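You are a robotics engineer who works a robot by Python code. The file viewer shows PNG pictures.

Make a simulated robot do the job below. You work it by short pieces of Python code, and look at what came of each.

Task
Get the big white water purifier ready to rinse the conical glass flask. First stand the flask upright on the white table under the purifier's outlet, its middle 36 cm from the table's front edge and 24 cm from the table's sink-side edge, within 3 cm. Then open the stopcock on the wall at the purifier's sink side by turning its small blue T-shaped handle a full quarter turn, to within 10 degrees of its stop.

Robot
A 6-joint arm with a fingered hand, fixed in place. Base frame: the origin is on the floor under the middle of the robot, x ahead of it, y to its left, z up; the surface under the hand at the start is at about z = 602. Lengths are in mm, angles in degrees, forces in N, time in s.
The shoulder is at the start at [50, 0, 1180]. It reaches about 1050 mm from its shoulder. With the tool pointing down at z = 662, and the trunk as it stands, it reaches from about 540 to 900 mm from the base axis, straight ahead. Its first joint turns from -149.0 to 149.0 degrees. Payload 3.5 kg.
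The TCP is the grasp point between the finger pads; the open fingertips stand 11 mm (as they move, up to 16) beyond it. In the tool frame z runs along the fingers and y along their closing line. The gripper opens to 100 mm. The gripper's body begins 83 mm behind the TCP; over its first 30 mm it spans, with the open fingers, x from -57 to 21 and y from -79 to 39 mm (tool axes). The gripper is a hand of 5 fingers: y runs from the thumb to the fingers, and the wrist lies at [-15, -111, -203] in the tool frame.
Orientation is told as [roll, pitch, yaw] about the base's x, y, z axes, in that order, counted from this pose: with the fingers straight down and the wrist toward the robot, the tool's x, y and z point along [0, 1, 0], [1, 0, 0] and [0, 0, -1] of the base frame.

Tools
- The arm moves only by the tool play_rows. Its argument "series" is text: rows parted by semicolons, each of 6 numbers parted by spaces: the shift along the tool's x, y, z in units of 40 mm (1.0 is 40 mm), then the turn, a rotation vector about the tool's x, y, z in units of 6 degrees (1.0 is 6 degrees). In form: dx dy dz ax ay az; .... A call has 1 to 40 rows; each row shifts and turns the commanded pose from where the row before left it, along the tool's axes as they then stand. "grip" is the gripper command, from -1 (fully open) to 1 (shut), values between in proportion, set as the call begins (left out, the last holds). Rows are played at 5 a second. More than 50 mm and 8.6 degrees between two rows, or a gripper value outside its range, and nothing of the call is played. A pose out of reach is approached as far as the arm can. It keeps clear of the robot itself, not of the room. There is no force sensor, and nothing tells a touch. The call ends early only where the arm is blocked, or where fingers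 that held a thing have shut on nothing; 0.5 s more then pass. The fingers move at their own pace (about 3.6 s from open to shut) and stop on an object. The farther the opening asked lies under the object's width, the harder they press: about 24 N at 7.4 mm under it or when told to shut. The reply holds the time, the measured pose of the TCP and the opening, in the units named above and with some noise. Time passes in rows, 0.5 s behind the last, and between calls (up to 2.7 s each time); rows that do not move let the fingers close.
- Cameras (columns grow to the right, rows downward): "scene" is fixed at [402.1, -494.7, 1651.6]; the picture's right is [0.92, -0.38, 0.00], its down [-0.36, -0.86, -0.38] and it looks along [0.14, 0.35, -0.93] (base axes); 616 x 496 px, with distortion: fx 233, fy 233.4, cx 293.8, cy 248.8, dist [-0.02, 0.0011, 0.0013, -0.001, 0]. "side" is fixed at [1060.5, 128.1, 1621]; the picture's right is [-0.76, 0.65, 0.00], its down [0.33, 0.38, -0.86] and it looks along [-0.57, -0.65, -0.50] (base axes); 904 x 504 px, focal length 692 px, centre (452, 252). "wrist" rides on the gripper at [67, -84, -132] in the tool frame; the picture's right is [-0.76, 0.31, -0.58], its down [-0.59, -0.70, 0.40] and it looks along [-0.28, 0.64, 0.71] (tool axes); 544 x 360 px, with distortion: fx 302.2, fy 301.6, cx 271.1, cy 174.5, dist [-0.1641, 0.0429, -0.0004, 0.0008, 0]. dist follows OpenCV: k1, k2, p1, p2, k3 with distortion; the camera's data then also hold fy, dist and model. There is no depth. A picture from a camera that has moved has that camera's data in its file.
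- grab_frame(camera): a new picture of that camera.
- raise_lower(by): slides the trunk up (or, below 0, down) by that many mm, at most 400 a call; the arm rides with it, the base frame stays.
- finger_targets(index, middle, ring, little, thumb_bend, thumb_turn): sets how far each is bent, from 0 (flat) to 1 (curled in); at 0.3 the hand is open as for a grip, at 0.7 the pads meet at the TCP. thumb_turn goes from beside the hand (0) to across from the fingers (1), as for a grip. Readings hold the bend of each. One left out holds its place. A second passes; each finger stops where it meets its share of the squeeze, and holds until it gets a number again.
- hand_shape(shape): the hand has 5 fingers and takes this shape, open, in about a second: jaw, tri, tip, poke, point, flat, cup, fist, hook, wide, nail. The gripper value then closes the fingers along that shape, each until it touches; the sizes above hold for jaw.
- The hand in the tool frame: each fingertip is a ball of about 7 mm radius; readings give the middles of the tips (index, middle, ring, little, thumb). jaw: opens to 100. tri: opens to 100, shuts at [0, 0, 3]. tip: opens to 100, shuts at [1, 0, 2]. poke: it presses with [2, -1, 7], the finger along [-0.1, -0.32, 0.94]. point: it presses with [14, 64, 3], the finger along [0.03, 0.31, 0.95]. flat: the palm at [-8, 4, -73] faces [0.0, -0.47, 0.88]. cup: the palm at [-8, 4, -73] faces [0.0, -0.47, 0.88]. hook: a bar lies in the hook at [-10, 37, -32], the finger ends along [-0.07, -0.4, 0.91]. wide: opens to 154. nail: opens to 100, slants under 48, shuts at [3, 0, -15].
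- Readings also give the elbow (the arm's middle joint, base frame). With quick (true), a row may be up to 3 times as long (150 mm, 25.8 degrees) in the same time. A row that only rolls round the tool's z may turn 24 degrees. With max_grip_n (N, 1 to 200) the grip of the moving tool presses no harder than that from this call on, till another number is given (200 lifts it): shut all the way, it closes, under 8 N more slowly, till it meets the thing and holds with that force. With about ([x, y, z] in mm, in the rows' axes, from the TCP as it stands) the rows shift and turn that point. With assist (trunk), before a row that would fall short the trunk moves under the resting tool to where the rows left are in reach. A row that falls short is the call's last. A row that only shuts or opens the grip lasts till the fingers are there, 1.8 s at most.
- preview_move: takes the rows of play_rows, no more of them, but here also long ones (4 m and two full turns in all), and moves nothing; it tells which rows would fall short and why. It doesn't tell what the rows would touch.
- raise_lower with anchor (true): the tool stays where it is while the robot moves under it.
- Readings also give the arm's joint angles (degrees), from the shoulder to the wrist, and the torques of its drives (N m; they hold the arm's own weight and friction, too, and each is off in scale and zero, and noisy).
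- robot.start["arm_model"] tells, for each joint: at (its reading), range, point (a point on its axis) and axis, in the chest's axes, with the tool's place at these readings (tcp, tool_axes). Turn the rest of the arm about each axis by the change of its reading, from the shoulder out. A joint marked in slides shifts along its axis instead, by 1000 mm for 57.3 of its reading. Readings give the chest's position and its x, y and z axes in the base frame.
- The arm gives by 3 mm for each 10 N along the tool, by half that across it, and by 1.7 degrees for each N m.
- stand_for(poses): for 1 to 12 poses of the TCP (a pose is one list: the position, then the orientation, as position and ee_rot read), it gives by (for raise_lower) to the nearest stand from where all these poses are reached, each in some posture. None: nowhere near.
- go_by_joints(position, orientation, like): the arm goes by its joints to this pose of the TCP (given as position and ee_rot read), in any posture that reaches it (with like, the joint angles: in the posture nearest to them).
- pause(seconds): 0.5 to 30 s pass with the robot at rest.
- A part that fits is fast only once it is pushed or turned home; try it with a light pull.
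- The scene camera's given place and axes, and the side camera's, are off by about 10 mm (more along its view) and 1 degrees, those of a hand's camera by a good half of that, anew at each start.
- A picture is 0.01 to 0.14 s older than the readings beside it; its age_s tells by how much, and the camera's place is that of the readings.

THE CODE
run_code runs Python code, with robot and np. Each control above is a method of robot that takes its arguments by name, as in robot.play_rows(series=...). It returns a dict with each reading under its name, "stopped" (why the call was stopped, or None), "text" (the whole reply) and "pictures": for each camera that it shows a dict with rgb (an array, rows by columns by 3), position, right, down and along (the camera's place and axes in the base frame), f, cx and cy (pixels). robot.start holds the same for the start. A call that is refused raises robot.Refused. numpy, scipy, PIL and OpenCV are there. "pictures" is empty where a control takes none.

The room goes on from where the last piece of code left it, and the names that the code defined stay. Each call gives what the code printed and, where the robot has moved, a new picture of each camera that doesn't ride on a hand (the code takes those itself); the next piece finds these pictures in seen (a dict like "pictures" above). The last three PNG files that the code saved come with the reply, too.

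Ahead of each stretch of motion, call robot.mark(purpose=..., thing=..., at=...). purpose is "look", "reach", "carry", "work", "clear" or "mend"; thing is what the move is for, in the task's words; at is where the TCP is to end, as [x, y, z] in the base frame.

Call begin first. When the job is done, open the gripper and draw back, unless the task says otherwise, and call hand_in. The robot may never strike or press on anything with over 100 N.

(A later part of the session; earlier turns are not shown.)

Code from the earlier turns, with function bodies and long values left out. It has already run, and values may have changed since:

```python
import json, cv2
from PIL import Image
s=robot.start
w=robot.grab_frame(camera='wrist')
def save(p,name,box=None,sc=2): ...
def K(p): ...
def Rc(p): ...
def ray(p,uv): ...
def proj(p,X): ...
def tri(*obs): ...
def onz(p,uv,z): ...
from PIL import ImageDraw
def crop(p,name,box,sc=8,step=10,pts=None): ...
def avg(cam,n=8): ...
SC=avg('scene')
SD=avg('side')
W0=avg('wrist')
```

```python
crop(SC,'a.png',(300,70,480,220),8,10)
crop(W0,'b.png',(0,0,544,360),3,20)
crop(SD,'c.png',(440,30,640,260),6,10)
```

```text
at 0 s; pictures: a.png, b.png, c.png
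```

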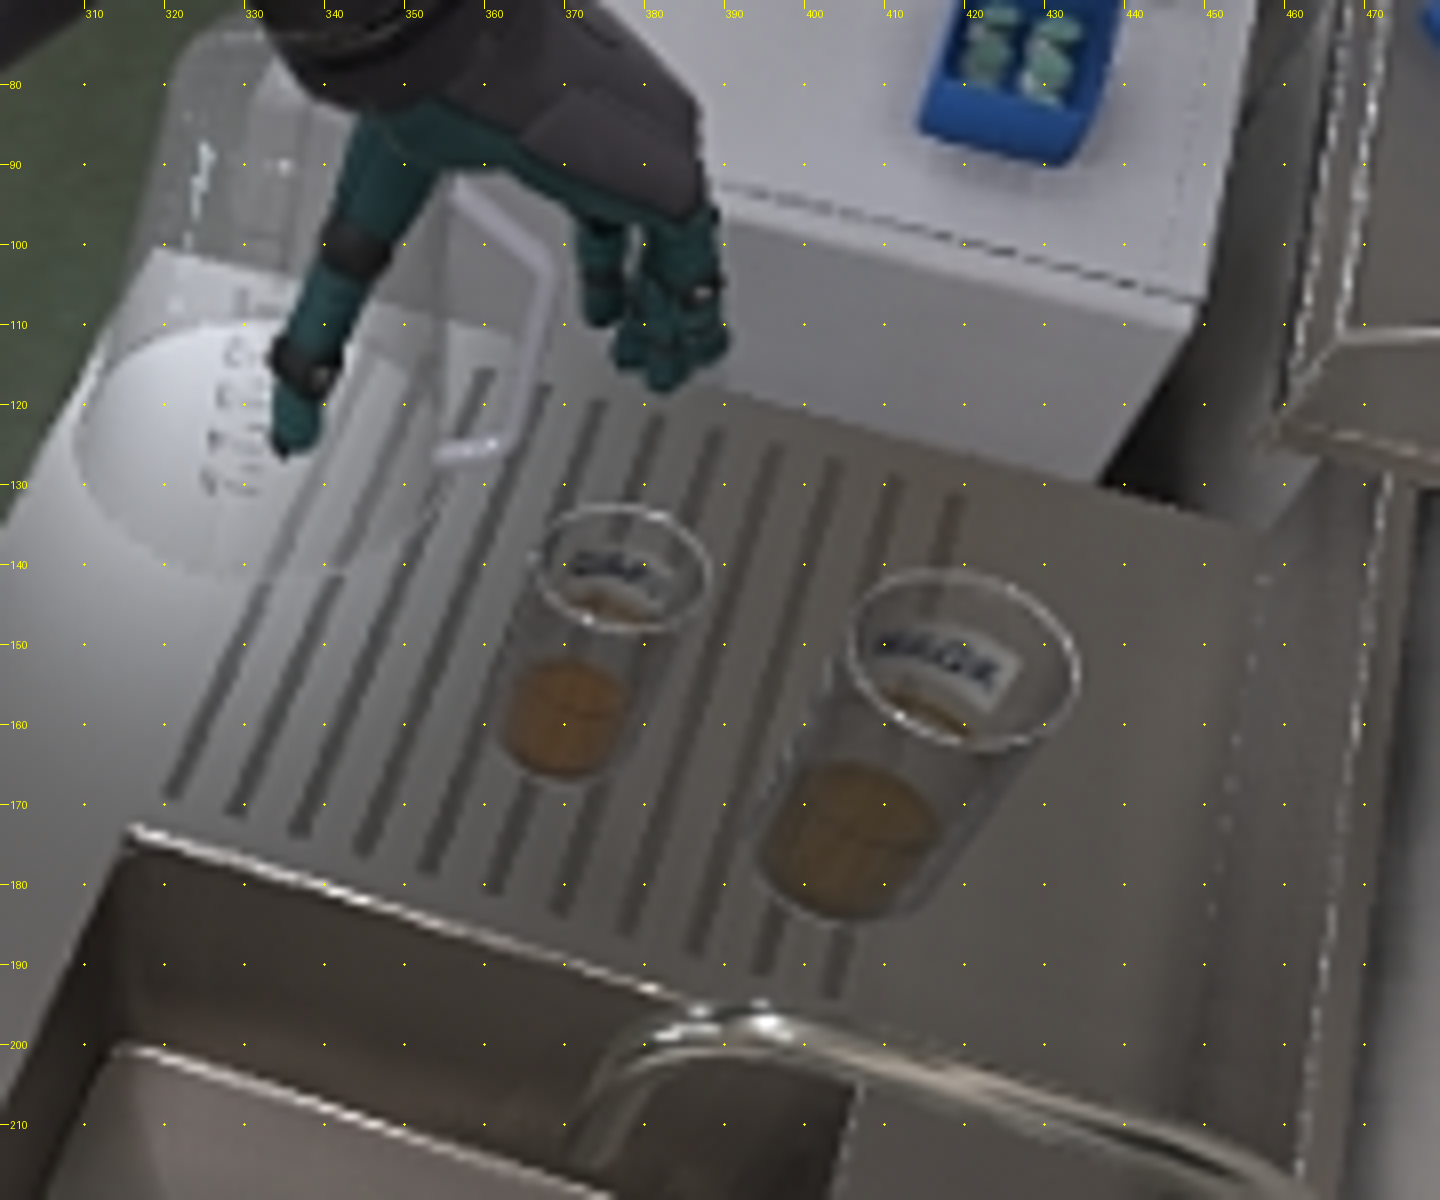

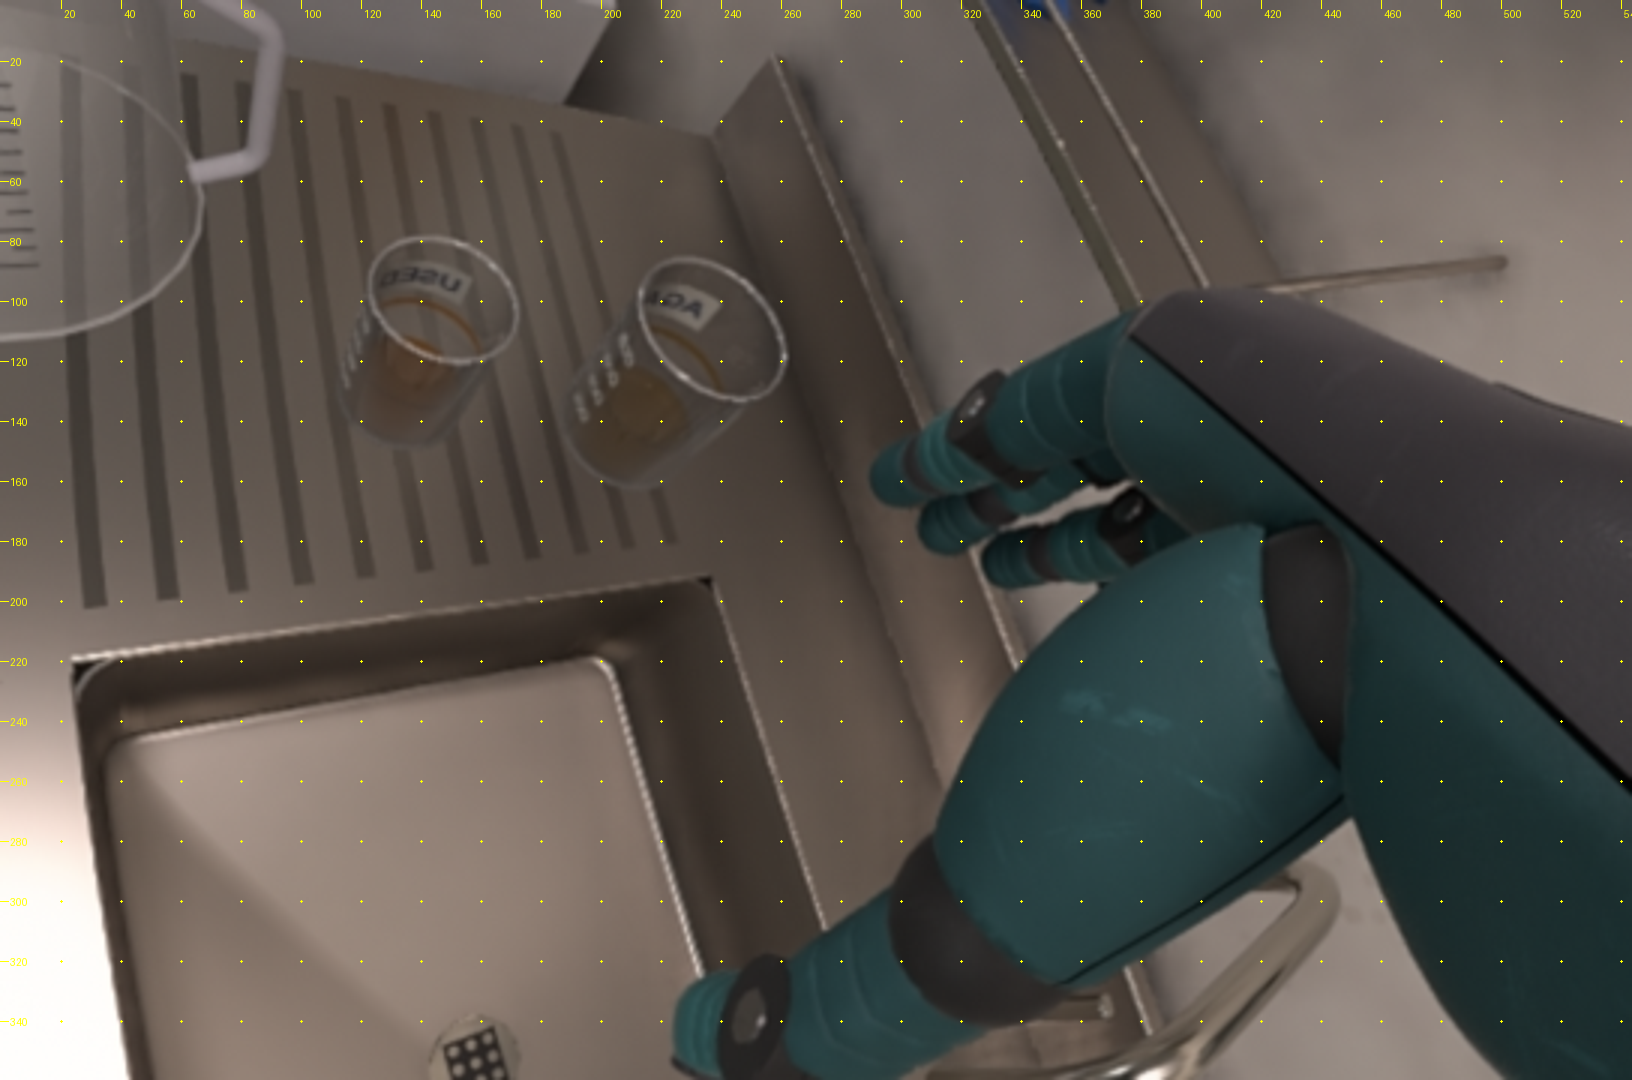

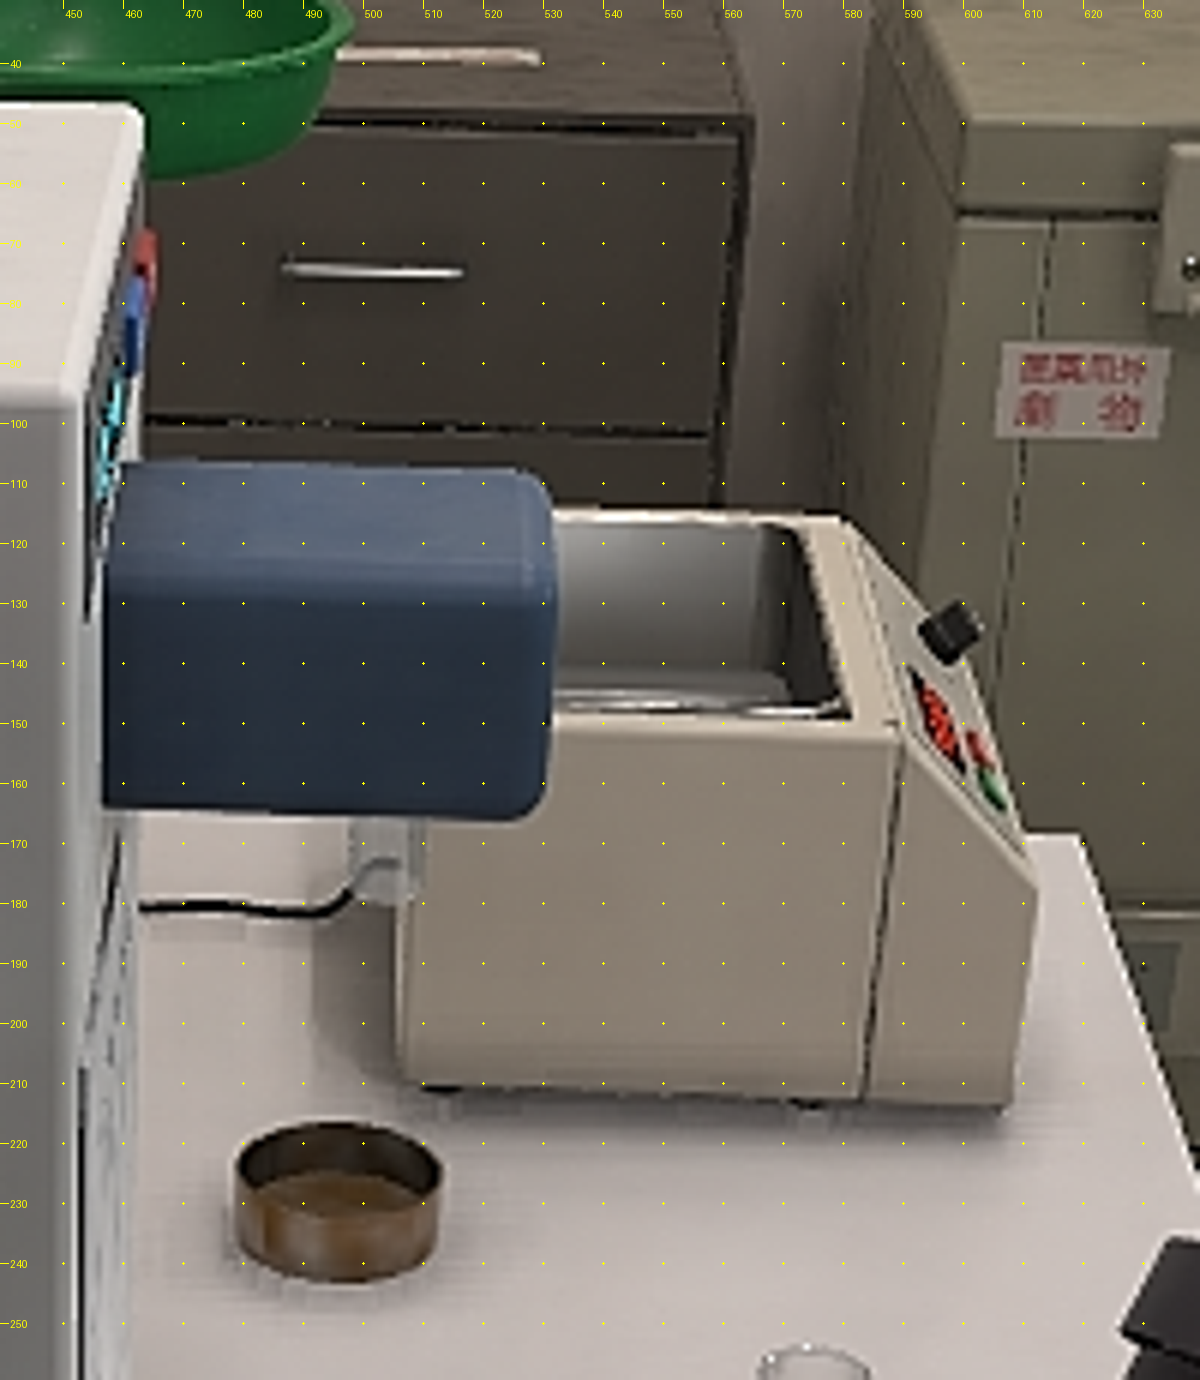

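```python
from scipy.spatial.transform import Rotation as Ro
R0=np.array([[0,1,0],[1,0,0],[0,0,-1.]]).T
def Rof(e): return Ro.from_euler('xyz',e,degrees=True).as_matrix()@R0
def eof(R): return Ro.from_matrix(R@R0.T).as_euler('xyz',degrees=True)
def tips(r): return np.array(r['position'])+np.array(r['fingertips'])@Rof(r['ee_rot']).T
print(tips(s)); 
for p in (SC,SD,W0): print(proj(p,tips(s)).round(1))
pts={
'tabFront':{'sc':(205.5,317.3),'sd':(700.3,401.3)},
'tabBack':{'sc':(417.5,410),'sd':(277,379)},
'sinkFront':{'sc':(205.8,313),'sd':(706.5,406.7)},
'basinFR':{'sc':(260.3,296.7),'sd':(626,457.5)},
'basinBR':{'sc':(373.3,342),'sd':(358.3,443)},
'flaskTop':{'sc':(209.3,435),'sd':(575,258.5)},
'flaskBot':{'sc':(226,417.5),'sd':(568.5,313.5)},
'pump':{'sc':(412.5,373.5),'sd':(320.8,322.3)},
'pumpTip':{'sc':(372,357.3),'sd':(386,328)},
'h1':{'sc':(463.5,432.3),'sd':(293,221.5)},
'h2':{'sc':(473,436.5),'sd':(283,221.3)},
'h3':{'sc':(460.3,467.5),'sd':(301.7,205.8)},
'h4':{'sc':(469.3,471.8),'sd':(292,205.5)},
'hose':{'sc':(432,467.5),'sd':(303.5,257.5)},
'flange':{'sc':(506,469),'sd':(249,213.5)},
'purBot':{'sc':(314,401),'sd':(450,350.5)},
'purTop':{'sc':(341,490),'sd':(452,96)},
'brush':{'sc':(239.8,287.5),'sd':(678.8,452)},
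'basinFL':{'sc':(316,173.3),'w0':(23.3,219.5)},
'bk1':{'sc':(377.2,140.5),'w0':(147.5,99.7)},
'bk2':{'sc':(420,152),'w0':(237,109)},
'g1':{'sc':(320.8,169.3),'w0':(31.3,202)},
'g4':{'sc':(344.7,176.3),'w0':(100.7,194.3)},
'g11':{'sc':(403.5,194.3),'w0':(223.3,181)},
'g11e':{'sc':(419,131),'w0':(184.7,43.5)},
'drain':{'sc':(333.2,261.4),'w0':(157.5,352)},
}
C={'sc':SC,'sd':SD,'w0':W0}
for k,o in pts.items(): print(k,*tri(*[(C[c],uv) for c,uv in o.items()]))
```

```text
[[ 803.00986383  -56.69705762 1240.99005148]
 [ 804.48017943  -73.70625607 1237.21972785]
 [ 803.75174296  -89.99852698 1240.94817106]
 [ 799.82511121 -105.25397456 1262.57484169]
 [ 689.30060402  -61.90330972 1238.29948036]]
[[372.4 107.7]
 [375.9 113.2]
 [379.4 116.1]
 [384.3 112.6]
 [333.6 121.7]]
[[564.2 515.2]
 [543.3 504.3]
 [526.9 485.5]
 [516.6 447.7]
 [658.3 432. ]]
[[291.4 158.5]
 [306.5 174.2]
 [326.4 186.4]
 [363.8 191.7]
 [230.4 333.2]]
tabFront [ 137.6 -286.2  784.7] [6.9, 6.9]
tabBack [ 676.  -812.2  802.6] [9.9, 9.9]
sinkFront [ 142.3 -271.7  785. ] [7.3, 7.3]
basinFR [ 344.3 -291.7  787.2] [8.1, 8.1]
basinBR [ 650.1 -589.1  796.5] [7.5, 7.5]
flaskTop [ 112.5 -608.6  922. ] [7.0, 7.0]
flaskBot [ 122.6 -604.2  796.6] [8.1, 8.1]
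pump [ 647.9 -670.8  990.4] [7.0, 7.0]
pumpTip [ 574.4 -599.9  982.4] [5.9, 5.9]
h1 [ 630.3 -754.3 1128.3] [6.6, 6.6]
h2 [ 641.9 -765.8 1128.7] [7.4, 7.4]
h3 [ 592.4 -794.2 1128.5] [7.2, 7.2]
h4 [ 603.5 -805.7 1128.5] [7.3, 7.3]
hose [ 579.4 -839.  1006.9] [8.5, 8.5]
flange [ 667.3 -829.8 1126.7] [7.9, 7.9]
purBot [ 391.2 -665.7  804.7] [8.6, 8.6]
purTop [ 388.5 -658.5 1297.8] [5.7, 5.7]
brush [ 287.3 -235.2  804.4] [7.4, 7.4]
basinFL [774.3 144.8 783.2] [5.1, 5.1]
bk1 [1036.7  107.1  912.7] [1.4, 1.4]
bk2 [1136.3  -37.7  945.3] [2.0, 2.0]
g1 [804.3 154.8 785.9] [4.3, 4.3]
g4 [886.1  71.6 791. ] [4.0, 4.0]
g11 [1075.2 -120.7  799.5] [4.4, 4.4]
g11e [1365.5  175.1  802.8] [0.9, 0.9]
drain [ 711.2 -226.1  591.9] [7.1, 7.1]
at 0 s; pictures: none, as the robot has not moved
```

```python
from scipy.optimize import least_squares
T0=tips(s)
known=[('sc',T0[4],(336.3,123),1.0),('sc',T0[0],(374.7,107.7),1.2),('sc',T0[1],(378.5,113),1.2),('sc',T0[2],(382.5,115.8),1.2),('sc',T0[3],(387.5,112.5),1.2),
('sd',T0[4],(656.3,438),2.5),('sd',T0[3],(511,455),2.5),
('w0',T0[0],(299.5,158),2),('w0',T0[1],(315,174.5),2),('w0',T0[2],(336,186.5),2),('w0',T0[4],(239,338),4)]
def adj(p,x):
    q=dict(p);R=Rc(p); q['position']=np.array(p['position'])+R.T@x[:3]
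    R2=Ro.from_rotvec(np.radians(x[3:6])).as_matrix()@R
    q['right'],q['down'],q['along']=R2; return q
def ci(c): return 0 if c.startswith('sc') else 1 if c.startswith('sd') else 2
levels=[['sinkFront','basinFR','basinBR','basinFL','g1','g4','g11','g11e'],['tabFront','tabBack'],['h1','h2','h3','h4']]
verts=[('flaskTop','flaskBot',1.5),('purBot','purTop',3)]
def BA():
    names=list(pts)
    X0=np.array([tri(*[(C[c],uv) for c,uv in pts[k].items()])[0] for k in names])
    def f(x):
        cam={c:adj(p,x[6*ci(c):6*ci(c)+6]) for c,p in C.items()}
        X=dict(zip(names,x[18:].reshape(-1,3)));r=[]
        r+=list(x[:18]/np.array([7,7,12,.7,.7,.7]*2+[4,4,6,.5,.5,.5]))
        for k in names:
            for c,uv in pts[k].items(): r+=list((proj(cam[c],X[k])[0]-uv)/(0.6 if ci(c)==0 else 1.0))
        for c,Y,uv,sg in known: r+=list((proj(cam[c],Y)[0]-uv)/sg)
        for L in levels:
            z=np.array([X[k][2] for k in L]); r+=list((z-z.mean())/0.7)
        for a,b,sg in verts: r+=list((X[a]-X[b])[:2]/sg)
        r.append((X['drain'][2]-602)/4)
        return np.array(r)
    o=least_squares(f,np.r_[np.zeros(18),X0.ravel()],loss='soft_l1',f_scale=1.5,x_scale='jac')
    cov=np.linalg.inv(o.jac.T@o.jac); sd=np.sqrt(np.diag(cov))
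    print('cost',o.cost,len(o.fun)-len(o.x)); print(o.x[:18].reshape(3,6).round(2))
    X=dict(zip(names,o.x[18:].reshape(-1,3)))
    cam={c:adj(p,o.x[6*ci(c):6*ci(c)+6]) for c,p in C.items()}
    for i,k in enumerate(names): print(k,X[k].round(1),sd[18+3*i:21+3*i].round(1),{c:(proj(cam[c],X[k])[0]-uv).round(1).tolist() for c,uv in pts[k].items()})
    for c,Y,uv,sg in known: print(c,(proj(cam[c],Y)[0]-uv).round(1),end='; ')
    return o.x[:18].reshape(3,6),X,cam
cal,X,cam=BA()
```

```text
cost 10.048639194362773 67
[[-3.16  0.07  4.53 -0.53  0.72 -0.76]
 [ 2.65 -0.16  7.22 -0.24 -0.08  0.28]
 [-4.27 -0.11  4.31  0.05  0.25  0.22]]
tabFront [ 137.7 -278.6  804. ] [5.9 4.8 5.2] {'sc': [0.2, -0.0], 'sd': [0.2, -0.2]}
tabBack [ 663.6 -801.7  804.1] [4.9 6.8 5.2] {'sc': [-0.3, 0.0], 'sd': [-0.4, 0.0]}
sinkFront [ 141.2 -264.4  802.5] [5.8 4.8 4.6] {'sc': [-0.0, 0.2], 'sd': [0.0, 0.3]}
basinFR [ 339.2 -284.2  802.3] [4.3 4.  4.5] {'sc': [-0.3, -0.3], 'sd': [-0.5, -0.2]}
basinBR [ 638.9 -579.7  802.4] [3.8 5.  4.5] {'sc': [0.1, -0.0], 'sd': [0.2, -0.0]}
flaskTop [ 116.  -594.   940.7] [6.4 6.2 5.9] {'sc': [0.6, -0.6], 'sd': [0.1, -1.0]}
flaskBot [ 117.6 -593.2  807.9] [6.5 6.4 6.8] {'sc': [-0.4, 1.2], 'sd': [0.3, 0.8]}
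pump [ 637.9 -662.6  992.1] [4.  5.2 3.7] {'sc': [0.1, 0.0], 'sd': [0.1, 0.1]}
pumpTip [ 565.5 -591.6  986.4] [3.8 4.8 3.7] {'sc': [0.3, 0.1], 'sd': [0.6, 0.2]}
h1 [ 621.3 -746.6 1127.4] [4.4 5.6 3.1] {'sc': [0.2, 0.0], 'sd': [0.4, 0.2]}
h2 [ 632.9 -758.6 1127.4] [4.4 5.7 3.1] {'sc': [-0.1, -0.0], 'sd': [-0.2, -0.1]}
h3 [ 583.8 -786.2 1127.4] [4.6 6.  3.1] {'sc': [0.0, 0.0], 'sd': [0.1, 0.2]}
h4 [ 594.7 -797.5 1127.4] [4.6 6.1 3.1] {'sc': [0.1, -0.0], 'sd': [0.2, 0.1]}
hose [ 569.8 -829.3 1007.4] [4.9 6.7 4.4] {'sc': [-0.1, -0.0], 'sd': [-0.2, -0.1]}
flange [ 657.9 -822.5 1124.4] [4.7 6.3 3.5] {'sc': [-0.1, -0.0], 'sd': [-0.2, -0.2]}
purBot [ 384.  -653.   815.1] [4.8 5.8 5.8] {'sc': [0.0, -0.2], 'sd': [0.0, -0.1]}
purTop [ 384.7 -651.2 1299.9] [4.5 5.2 3.3] {'sc': [-0.1, 0.0], 'sd': [-0.5, 0.0]}
brush [ 283.5 -228.9  819.9] [4.7 4.  5.1] {'sc': [-0.2, -0.1], 'sd': [-0.2, 0.1]}
basinFL [763.5 143.3 802.4] [2.9 3.5 4.5] {'sc': [-0.1, -0.2], 'w0': [0.2, 0.1]}
bk1 [1021.7  107.2  921.3] [6.2 4.  7.1] {'sc': [-0.1, 0.1], 'w0': [0.1, -0.2]}
bk2 [1125.6  -32.9  945.1] [6.2 3.2 5.7] {'sc': [-0.1, 0.1], 'w0': [0.1, -0.1]}
g1 [793.4 153.6 802.4] [3.  3.6 4.5] {'sc': [0.0, 0.1], 'w0': [-0.0, -0.0]}
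g4 [874.3  73.9 802.4] [3.2 3.2 4.5] {'sc': [-0.1, 0.1], 'w0': [0.0, -0.2]}
g11 [1063.1 -113.9  802.4] [4.4 3.4 4.5] {'sc': [-0.2, 0.1], 'w0': [0.2, -0.2]}
g11e [1352.8  178.3  802.4] [7.5 5.4 4.6] {'sc': [0.3, -0.1], 'w0': [-0.5, 0.3]}
drain [ 702.3 -216.   601.6] [3.7 4.  3.8] {'sc': [0.2, -0.1], 'w0': [-0.1, 0.2]}
sc [-0.1 -0.4]; sc [0.5 0.2]; sc [0.2 0.3]; sc [-0.1  0.3]; sc [-0.2 -0.1]; sd [-0.4  0.8]; sd [ 0.9 -0.7]; w0 [0.2 0.2]; w0 [-0.2 -0.3]; w0 [-1.1  0.2]; w0 [ 0.3 -0.1];
at 0 s; pictures: none, as the robot has not moved
```

```python
sc,sd=cam['sc'],cam['sd']
ZT=803
print('front edge',[onz(sc,uv,ZT) for uv in [(205.5,317.3),(180,366),(114.5,495)]],[onz(sd,uv,ZT) for uv in [(700.3,401.3),(684,354),(619,168.7),(639,224)]])
U=np.array([1,-1,0])/2**.5;V=np.array([-1,-1,0])/2**.5;Z=np.array([0,0,1.])
O=X['tabFront'].copy();O[2]=0
def tf(P): P=np.array(P)-O; return np.array([P@U,P@V,P@Z]).T.round(1)
def bf(u,v,z): return O+u*U+v*V+z*Z
for k in X: print(k,tf(X[k]))
print(tf(onz(sd,(619,168.7),ZT)),tf(onz(sc,(114.5,495),ZT)))
def onpl(p,uv,n,d):
    o,v=ray(p,uv); t=(d-(o-O)@n)/(v@n); return o+t*v
print('nozzle',tf(onpl(sd,(503.5,178),V,240)))
print('head',tf(onpl(sd,(457,164),U,436)),tf(onpl(sd,(530,165),V,195)),tf(onpl(sd,(532,128),V,195)))
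print('dish',tf(onz(sd,(496,235),ZT)))
print('faucet tip',tri((sd,(443.5,479)),(sc,(373,214))), 'top',tri((sd,(330,398)),(sc,(440,210))))
# flask overlay
F=np.array([117,-593.5,ZT])
def ring(c,r,n=40): a=np.linspace(0,2*np.pi,n); return c+np.c_[r*np.cos(a),r*np.sin(a),0*a]
prof=[(5,40),(105,17),(138,18)]
fp=np.vstack([ring(F+[0,0,h],r) for h,r in prof])
crop(SD,'a.png',(530,240,620,340),11,10,proj(sd,fp))
crop(SC,'b.png',(190,390,260,455),14,10,proj(sc,fp))
crop(SD,'c.png',(600,80,904,360),4,20,proj(sd,[W0['position'],cam['w0']['position'],np.array(s['position'])+Rof(s['ee_rot'])@[-15,-111,-203]]))
```

```text
front edge [array([ 136.8, -278.1,  803. ]), array([  18.6, -396.3,  803. ]), array([-228., -649.,  803.])] [array([ 137.3, -278.9,  803. ]), array([  45.1, -371.1,  803. ]), array([ -580.5, -1001.3,   803. ]), array([-329.4, -746.1,  803. ])]
tabFront [  0.   0. 804.]
tabBack [741.8  -2.  804.1]
sinkFront [ -7.5 -12.5 802.5]
basinFR [ 146.5 -138.5  802.3]
basinBR [ 567.3 -141.5  802.4]
flaskTop [207.7 238.4 940.7]
flaskBot [208.3 236.7 807.9]
pump [625.2 -82.2 992.1]
pumpTip [523.8 -81.2 986.4]
h1 [ 672.9  -11.  1127.4]
h2 [ 689.6  -10.7 1127.4]
h3 [ 674.4   43.5 1127.4]
h4 [ 690.1   43.8 1127.4]
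hose [ 695.    83.9 1007.4]
flange [ 752.5   16.8 1124.4]
purBot [438.9  90.6 815.1]
purTop [ 438.2   88.9 1299.9]
brush [  68.  -138.2  819.9]
basinFL [ 144.3 -740.8  802.4]
bk1 [ 352.4 -897.9  921.3]
bk2 [ 524.8 -872.2  945.1]
g1 [ 158.1 -769.3  802.4]
g4 [ 271.7 -770.1  802.4]
g11 [ 537.9 -770.8  802.4]
g11e [  536.1 -1182.3   802.4]
drain [ 355.  -443.5  601.6]
[   3.2 1018.9  803. ] [  3.4 520.5 803. ]
nozzle [ 352.9  240.  1102. ]
head [ 436.   197.9 1144.1] [ 308.3  195.  1148. ] [ 309.1  195.  1215.5]
dish [362.2 571.7 803. ]
faucet tip (array([ 736.6, -254.5, 1066.8]), [1.0, 1.0]) top (array([ 819.1, -342.9, 1168.5]), [13.1, 13.1])
at 0 s; pictures: a.png, b.png, c.png
```

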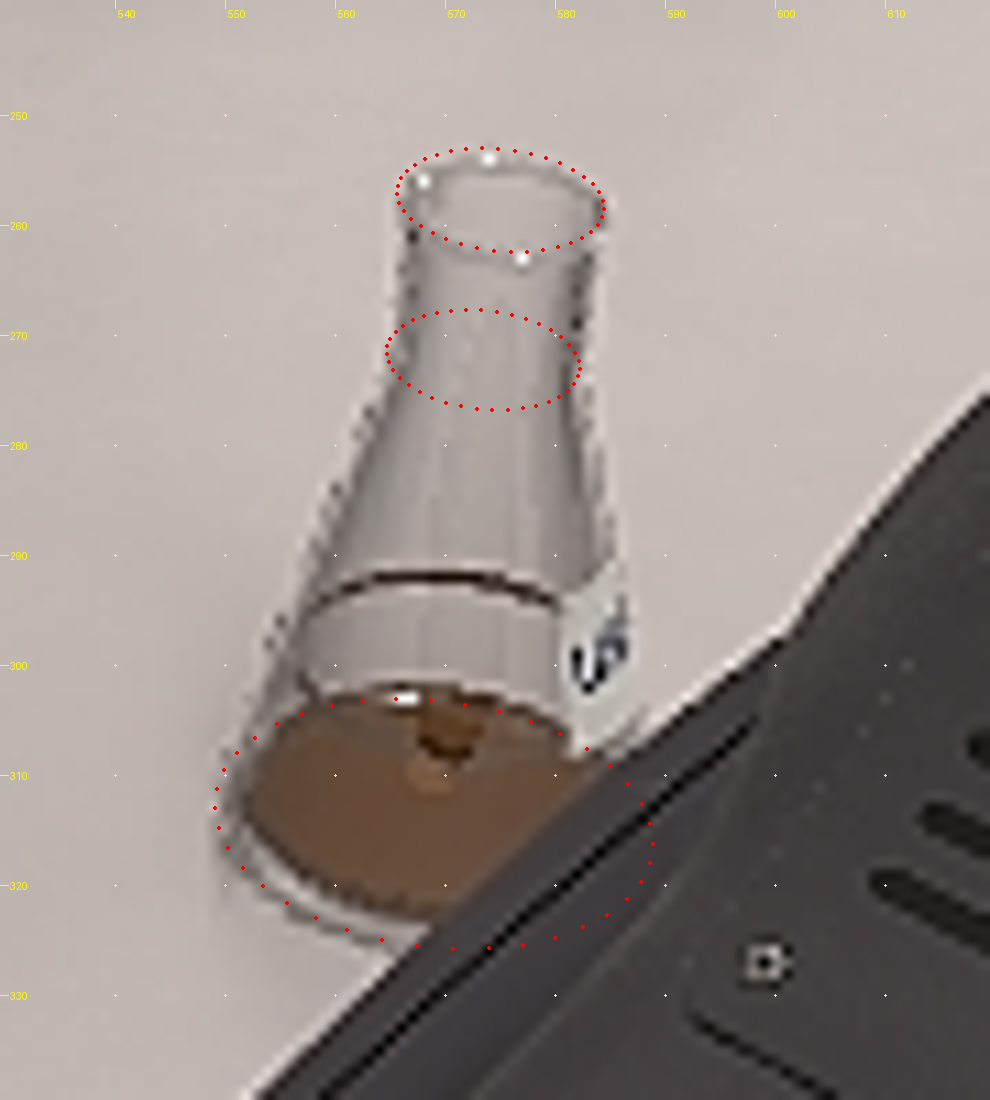

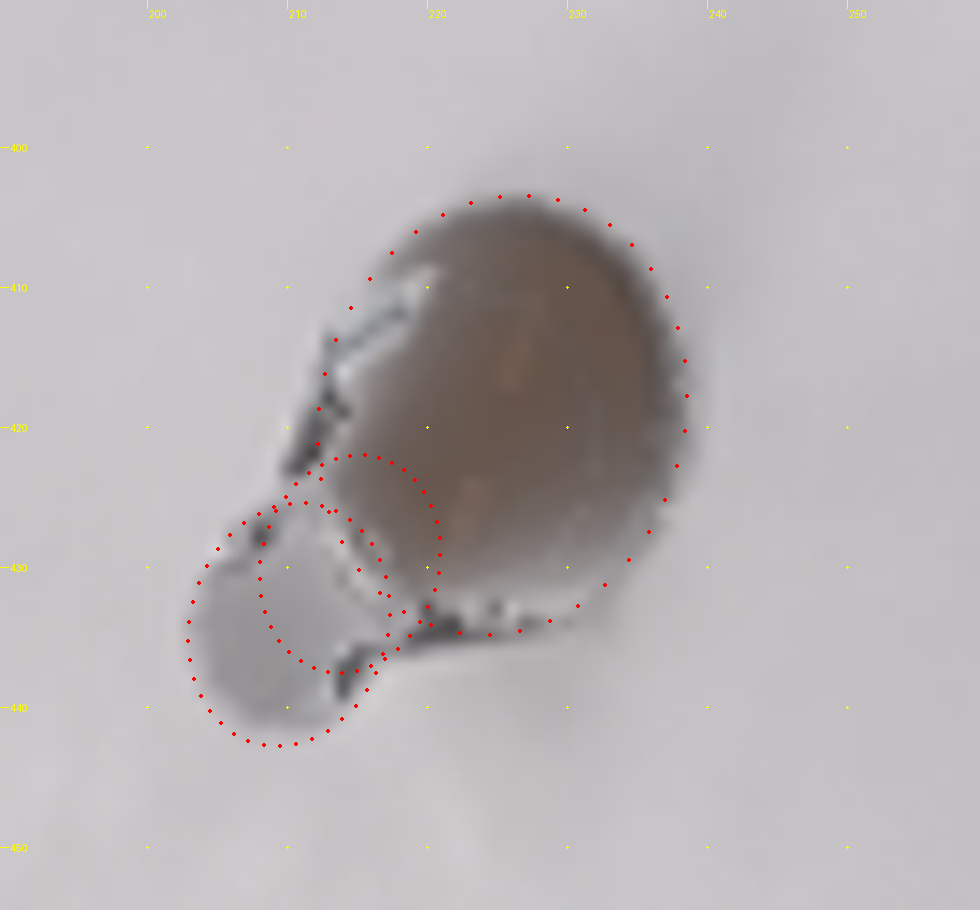

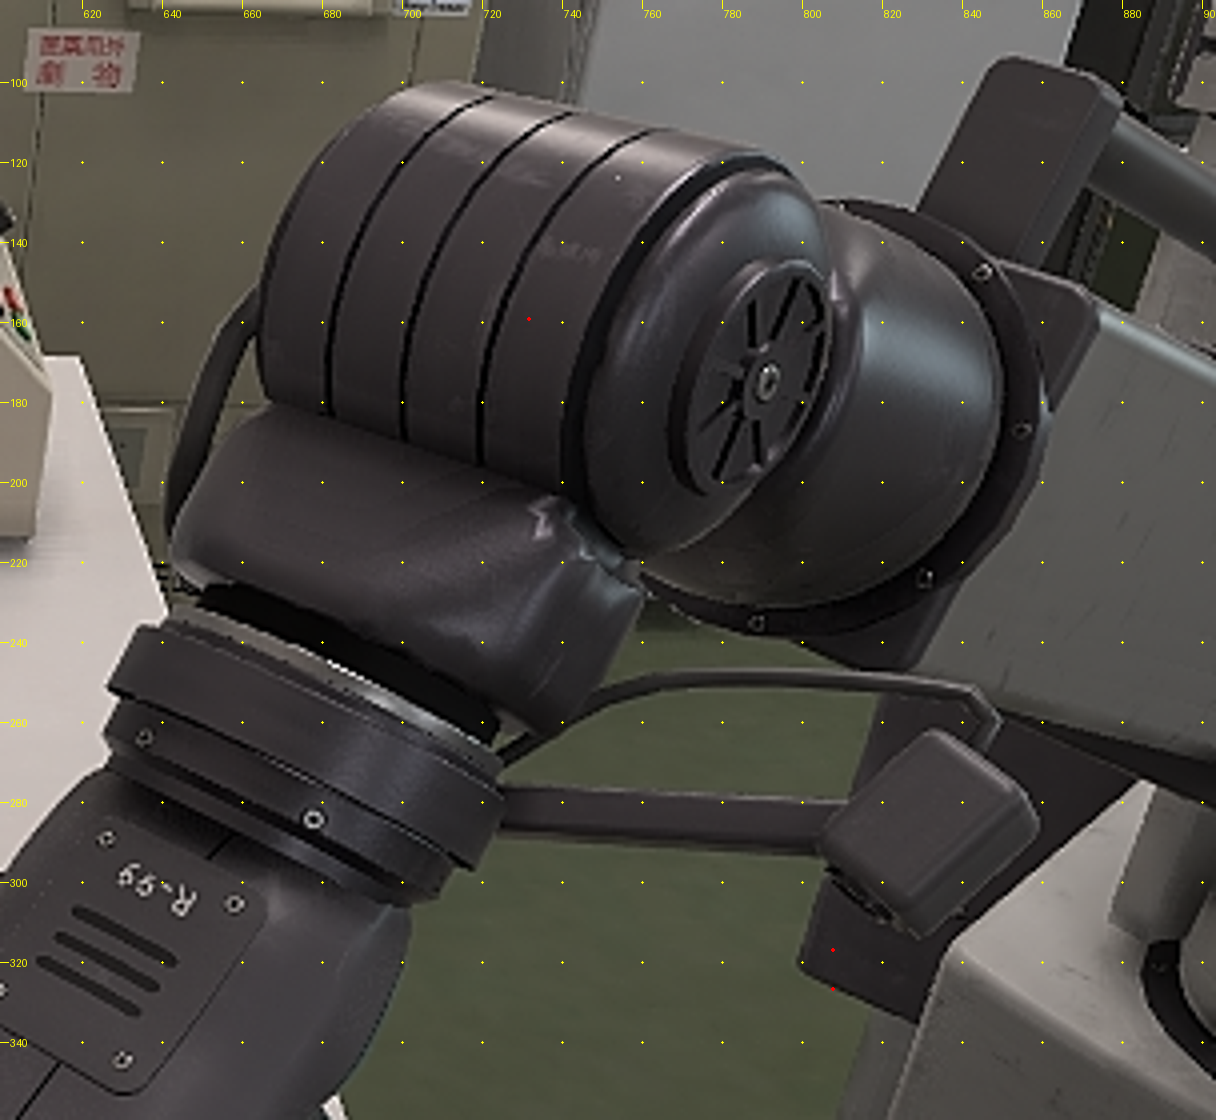

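```python
AM=s['arm_model']
def fk(q,chest=np.array([0,0,1179.5]),full=False):
    T=np.eye(4);Ps=[]
    for i in range(7):
        a=np.array(AM['axis'][i],float);p=np.array(AM['point'][i],float);d=q[i]-AM['at'][i];M=np.eye(4)
        Ps.append(T[:3,:3]@p+T[:3,3]+chest)
        if np.linalg.norm(a)<.5: continue
        a/=np.linalg.norm(a)
        if AM['slides'][i]: M[:3,3]=a*d*1000/57.3
        else:
            M[:3,:3]=Ro.from_rotvec(a*np.radians(d)).as_matrix();M[:3,3]=p-M[:3,:3]@p
        T=T@M
    P=T[:3,:3]@AM['tcp']+T[:3,3]+chest;R=Ro.from_matrix(T[:3,:3]@np.array(AM['tool_axes']).T).as_matrix()
    return (P,R,Ps) if full else (P,R)
def ik(P,R,q0,chest=np.array([0,0,1179.5])):
    idx=[0,1,3,4,5,6]
    def f(x):
        q=np.zeros(7);q[idx]=x;p,r=fk(q,chest);return np.r_[p-P,200*Ro.from_matrix(r@R.T).as_rotvec()]
    o=least_squares(f,np.array(q0,float)[idx]);q=np.zeros(7);q[idx]=o.x;return q
def rows(cur,poses):
    P,R=cur;out=[]
    for p,r in poses:
        d=R.T@(p-P)/40;a=np.degrees(Ro.from_matrix(R.T@r).as_rotvec())/6
        out.append(np.r_[d,a]);P,R=p,r
    out=np.array(out)
    return '; '.join(' '.join('%.4f'%x for x in r) for r in out),(np.linalg.norm(out[:,:3],axis=1).max()*40,np.linalg.norm(out[:,3:],axis=1).max()*6)
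def side_R(yaw,pitch):
    a=np.array([np.cos(np.radians(yaw)),np.sin(np.radians(yaw)),0]);p=np.radians(pitch)
    z=np.cos(p)*a-np.sin(p)*Z;x=np.sin(p)*a+np.cos(p)*Z;return np.c_[x,np.cross(z,x),z]
def ease(n,r=0.25):
    t=(np.arange(n)+.5)/n;v=np.minimum(1,np.minimum(t,1-t)/r);v=np.sin(v*np.pi/2);return np.cumsum(v)/v.sum()
from math import comb
def bez(cp,t):
    cp=np.array(cp,float);n=len(cp)-1
    ts=np.linspace(0,1,400);B=np.array([comb(n,i)*ts**i*(1-ts)**(n-i) for i in range(n+1)]).T@cp
    L=np.r_[0,np.cumsum(np.linalg.norm(np.diff(B,axis=0),axis=1))];L/=L[-1]
    return np.array([np.interp(t,L,B[:,k]) for k in range(3)]).T
def slerp(Ra,Rb,t): return Ra@Ro.from_rotvec(t*Ro.from_matrix(Ra.T@Rb).as_rotvec()).as_matrix()
def show(poses,q,every=2):
    for i,(p,r) in enumerate(poses):
        q=ik(p,r,q)
        if i%every==0 or i==len(poses)-1: print(i,p.round(),'tf',tf(p).round(),'W',tf(p+r@[-15,-111,-203]).round(),'cam',tf(p+r@[74,-100,-150]).round(),q.round(1))
    return q
np.set_printoptions(suppress=True,linewidth=170)
cur=(np.array(s['position']),Rof([0,0,0]))
RG=side_R(-3,10)
G=F+[0,0,120]-RG@[0,0,3]
PRE=G-RG@[0,0,60]+[0,0,45]
t=ease(26)
path=bez([cur[0],[700,-330,1250],[330,-520,1200],[40,-540,1080],PRE],t)
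poses=[(p,slerp(cur[1],RG,tt)) for p,tt in zip(path,t)]
q=show(poses,s['joint angles']);ser,m=rows(cur,poses);print(m)
print(robot.preview_move(series=ser)['text'])
TG=bf(360,240,ZT)
print(ik(G,RG,q),ik(G+TG-F,RG,q),eof(RG))
```

```text
0 [ 746.  -68. 1241.] tf [ 281. -579. 1241.] W [ 213. -489. 1443.] cam [ 158. -561. 1391.] [  8.  114.1   0.    9.5   5.  -77.1  -7. ]
2 [ 735. -109. 1242.] tf [ 302. -543. 1242.] W [ 228. -443. 1438.] cam [ 178. -521. 1390.] [ 12.6 114.2   0.    8.6   8.4 -74.8  -7.2]
4 [ 704. -177. 1240.] tf [ 328. -472. 1240.] W [ 242. -359. 1423.] cam [ 201. -446. 1386.] [ 20.9 114.    0.    6.8  14.9 -71.4  -7.7]
6 [ 650. -249. 1235.] tf [ 342. -383. 1234.] W [ 240. -256. 1400.] cam [ 210. -352. 1375.] [ 31.4 113.3   0.    4.5  23.7 -68.   -9. ]
8 [ 584. -313. 1224.] tf [ 340. -292. 1224.] W [ 222. -156. 1370.] cam [ 204. -258. 1360.] [ 42.5 111.7   0.    2.1  33.6 -65.7 -11.1]
10 [ 512. -368. 1210.] tf [ 327. -202. 1210.] W [ 191.  -62. 1336.] cam [ 187. -166. 1340.] [ 54.2 109.    0.    0.1  44.1 -64.7 -14. ]
12 [ 435. -415. 1192.] tf [ 306. -114. 1192.] W [ 152.   24. 1297.] cam [ 160.  -78. 1316.] [ 66.2 105.    0.   -1.4  54.6 -65.1 -17.3]
14 [ 355. -455. 1170.] tf [ 279.  -29. 1170.] W [ 108.  102. 1255.] cam [ 128.    6. 1289.] [ 78.   99.8   0.   -2.2  64.2 -66.8 -20.4]
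16 [ 274. -490. 1143.] tf [ 246.   53. 1143.] W [  59.  173. 1209.] cam [  91.   85. 1256.] [ 89.1  93.9   0.   -2.1  72.  -69.4 -22.7]
18 [ 194. -520. 1110.] tf [ 211.  131. 1110.] W [  10.  235. 1160.] cam [  51.  160. 1218.] [ 99.1  87.5   0.   -1.3  78.  -72.  -23.7]
20 [ 119. -548. 1069.] tf [ 177.  204. 1069.] W [ -36.  288. 1104.] cam [  14.  228. 1172.] [107.3  81.    0.    0.2  82.3 -73.6 -23.7]
22 [  67. -571. 1020.] tf [ 157.  257. 1020.] W [ -64.  323. 1046.] cam [  -9.  276. 1121.] [112.1  74.9   0.    2.   85.5 -73.2 -23.6]
24 [  55. -588.  984.] tf [160. 277. 984.] W [ -64.  332. 1005.] cam [  -7.  294. 1083.] [112.5  70.9   0.    3.1  88.  -70.8 -24. ]
25 [  55. -590.  979.] tf [162. 279. 979.] W [-63. 332. 999.] cam [  -5.  295. 1078.] [112.3  70.4   0.    3.3  88.4 -70.3 -24.1]
(np.float64(45.99643037910083), np.float64(5.463512114516886))
would fall short: row 12, 13, 14, 15, 16 (row 12: joint 3 at its end (1 is at the shoulder); short by 42.0 mm and 5.0 degrees; the last pose is in reach with the trunk moved by -50.0 mm; with assist the robot looks for a place from which the rows are in reach)
fingertips at the last pose, as now bent (base frame): [[55.0, -646.0, 983.0], [56.0, -648.0, 966.0], [49.0, -648.0, 950.0], [26.0, -642.0, 939.0], [63.0, -533.0, 977.0]]
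[105.73612242  64.31307063   0.           3.63275301  93.49582375 -64.37522941 -30.80914901] [ 92.68570372  67.95341274   0.           8.43156681  97.2523969  -52.1535587  -27.88658317] [ 80.   0. -93.]
at 0 s; pictures: scene, side
```

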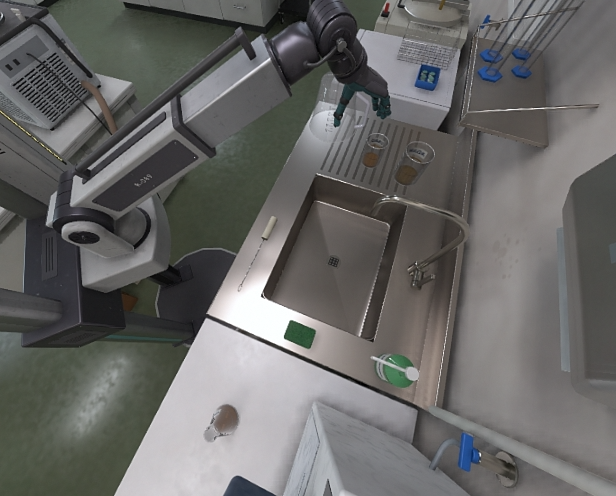

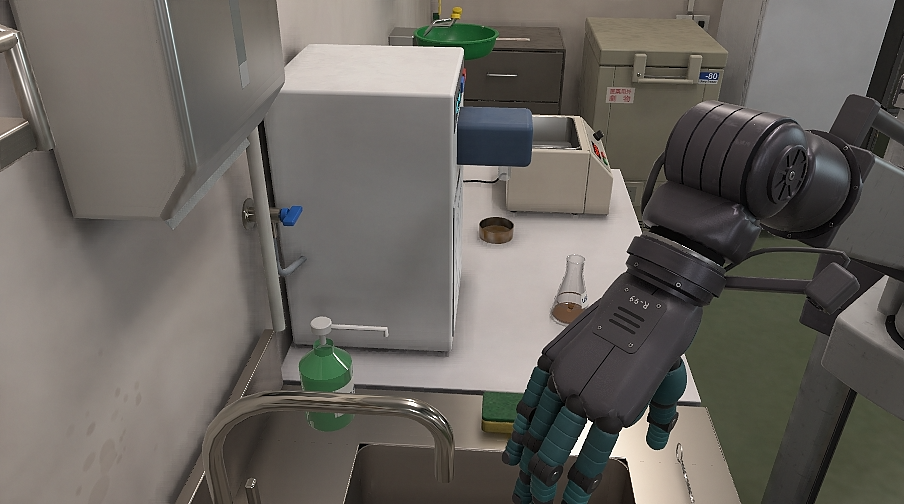

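```python
qa=ik(cur[0],cur[1],s['joint angles']);qb=ik(PRE,RG,q)
t=ease(27)
poses=[]
for tt in t:
    qq=qa+(qb-qa)*tt
    qq[1]=qa[1]+(qb[1]-qa[1])*(0.55*tt+0.45*tt**2)
    qq[3]=qa[3]+(qb[3]-qa[3])*(1-(1-tt)**2.5)-2.0*np.sin(np.pi*tt)**2
    poses.append(fk(qq))
q=show(poses,qa,1);ser,m=rows(cur,poses);print(m)
print(robot.preview_move(series=ser)['text'])
```

```text
0 [ 746.  -67. 1239.] tf [ 280. -580. 1239.] W [ 213. -490. 1442.] cam [ 158. -561. 1390.] [  8.  114.    0.    9.5   5.  -77.3  -7.1]
1 [ 741.  -81. 1234.] tf [ 287. -566. 1234.] W [ 221. -475. 1436.] cam [ 166. -548. 1386.] [  9.6 113.6   0.    9.2   6.3 -77.2  -7.3]
2 [ 733. -103. 1225.] tf [ 297. -544. 1225.] W [ 233. -451. 1427.] cam [ 179. -526. 1379.] [ 12.2 113.    0.    8.8   8.4 -77.1  -7.8]
3 [ 720. -132. 1213.] tf [ 308. -515. 1213.] W [ 247. -418. 1415.] cam [ 194. -497. 1370.] [ 15.7 112.1   0.    8.3  11.1 -76.8  -8.3]
4 [ 703. -164. 1200.] tf [ 319. -480. 1200.] W [ 260. -379. 1399.] cam [ 209. -461. 1360.] [ 19.8 111.    0.    7.6  14.4 -76.5  -9. ]
5 [ 682. -198. 1185.] tf [ 328. -442. 1185.] W [ 270. -334. 1382.] cam [ 223. -420. 1348.] [ 24.3 109.8   0.    6.9  18.1 -76.2  -9.7]
6 [ 658. -231. 1170.] tf [ 334. -402. 1170.] W [ 277. -288. 1364.] cam [ 233. -378. 1335.] [ 29.1 108.3   0.    6.1  21.8 -75.9 -10.5]
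7 [ 633. -261. 1156.] tf [ 338. -362. 1156.] W [ 280. -242. 1345.] cam [ 240. -335. 1322.] [ 33.8 106.8   0.    5.3  25.6 -75.6 -11.3]
8 [ 606. -290. 1143.] tf [ 340. -323. 1143.] W [ 279. -196. 1327.] cam [ 244. -293. 1310.] [ 38.5 105.3   0.    4.6  29.4 -75.3 -12.1]
9 [ 579. -317. 1131.] tf [ 340. -285. 1131.] W [ 275. -151. 1309.] cam [ 246. -250. 1298.] [ 43.3 103.6   0.    3.9  33.2 -75.  -12.8]
10 [ 552. -343. 1119.] tf [ 338. -248. 1120.] W [ 269. -107. 1290.] cam [ 245. -209. 1286.] [ 48.  101.9   0.    3.4  37.  -74.6 -13.6]
11 [ 524. -367. 1109.] tf [ 336. -211. 1109.] W [ 260.  -64. 1272.] cam [ 243. -167. 1275.] [ 52.8 100.1   0.    2.9  40.8 -74.3 -14.4]
12 [ 496. -392. 1100.] tf [ 334. -173. 1100.] W [ 249.  -23. 1254.] cam [ 239. -126. 1263.] [ 57.5  98.2   0.    2.5  44.6 -74.  -15.2]
13 [ 468. -416. 1091.] tf [ 331. -136. 1091.] W [ 236.   18. 1235.] cam [ 233.  -85. 1251.] [ 62.2  96.2   0.    2.3  48.4 -73.7 -15.9]
14 [ 438. -441. 1082.] tf [ 327.  -98. 1082.] W [ 220.   58. 1217.] cam [ 226.  -44. 1239.] [ 67.   94.1   0.    2.1  52.2 -73.4 -16.7]
15 [ 407. -465. 1073.] tf [ 322.  -59. 1073.] W [ 203.   97. 1197.] cam [ 216.   -2. 1227.] [ 71.7  92.    0.    2.1  55.9 -73.1 -17.5]
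16 [ 374. -489. 1065.] tf [ 316.  -18. 1065.] W [ 184.  135. 1177.] cam [ 204.   40. 1213.] [ 76.5  89.8   0.    2.2  59.7 -72.7 -18.3]
17 [ 339. -512. 1056.] tf [ 307.   23. 1056.] W [ 161.  172. 1156.] cam [ 188.   81. 1199.] [ 81.2  87.5   0.    2.3  63.5 -72.4 -19. ]
18 [ 301. -533. 1046.] tf [ 296.   64. 1046.] W [ 136.  206. 1135.] cam [ 170.  121. 1183.] [ 85.9  85.1   0.    2.5  67.3 -72.1 -19.8]
19 [ 261. -553. 1036.] tf [ 281.  106. 1036.] W [ 107.  239. 1112.] cam [ 147.  160. 1167.] [ 90.7  82.6   0.    2.7  71.1 -71.8 -20.6]
20 [ 219. -569. 1025.] tf [ 263.  148. 1025.] W [  75.  268. 1088.] cam [ 121.  196. 1149.] [ 95.4  80.1   0.    2.9  74.9 -71.5 -21.4]
21 [ 176. -581. 1013.] tf [ 241.  186. 1013.] W [  41.  291. 1065.] cam [  91.  228. 1131.] [100.   77.6   0.    3.   78.5 -71.2 -22.1]
22 [ 137. -588. 1002.] tf [ 218.  219. 1002.] W [   8.  309. 1043.] cam [  62.  254. 1114.] [104.1  75.3   0.    3.2  81.8 -70.9 -22.8]
23 [ 103. -591.  993.] tf [196. 246. 993.] W [ -21.  321. 1025.] cam [  35.  273. 1099.] [107.5  73.3   0.    3.2  84.6 -70.6 -23.3]
24 [  77. -591.  985.] tf [178. 264. 985.] W [ -44.  328. 1011.] cam [  13.  286. 1088.] [110.1  71.7   0.    3.3  86.6 -70.5 -23.8]
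25 [  61. -591.  981.] tf [166. 275. 980.] W [ -58.  331. 1002.] cam [  -0.  293. 1080.] [111.7  70.7   0.    3.3  87.9 -70.4 -24. ]
26 [  55. -590.  979.] tf [162. 279. 979.] W [-63. 332. 999.] cam [  -5.  295. 1078.] [112.3  70.4   0.    3.3  88.4 -70.3 -24.1]
(np.float64(46.671263004354174), np.float64(6.620140841779058))
would fall short: row 26, 27 (row 26: the arm would meet the robot's body; short by 14.0 mm and 2.0 degrees; the last pose is in reach with the trunk moved by -50.0 mm; with assist the robot looks for a place from which the rows are in reach)
fingertips at the last pose, as now bent (base frame): [[55.0, -646.0, 984.0], [55.0, -648.0, 966.0], [49.0, -648.0, 950.0], [26.0, -642.0, 939.0], [62.0, -533.0, 977.0]]
at 0 s; pictures: scene, side
```

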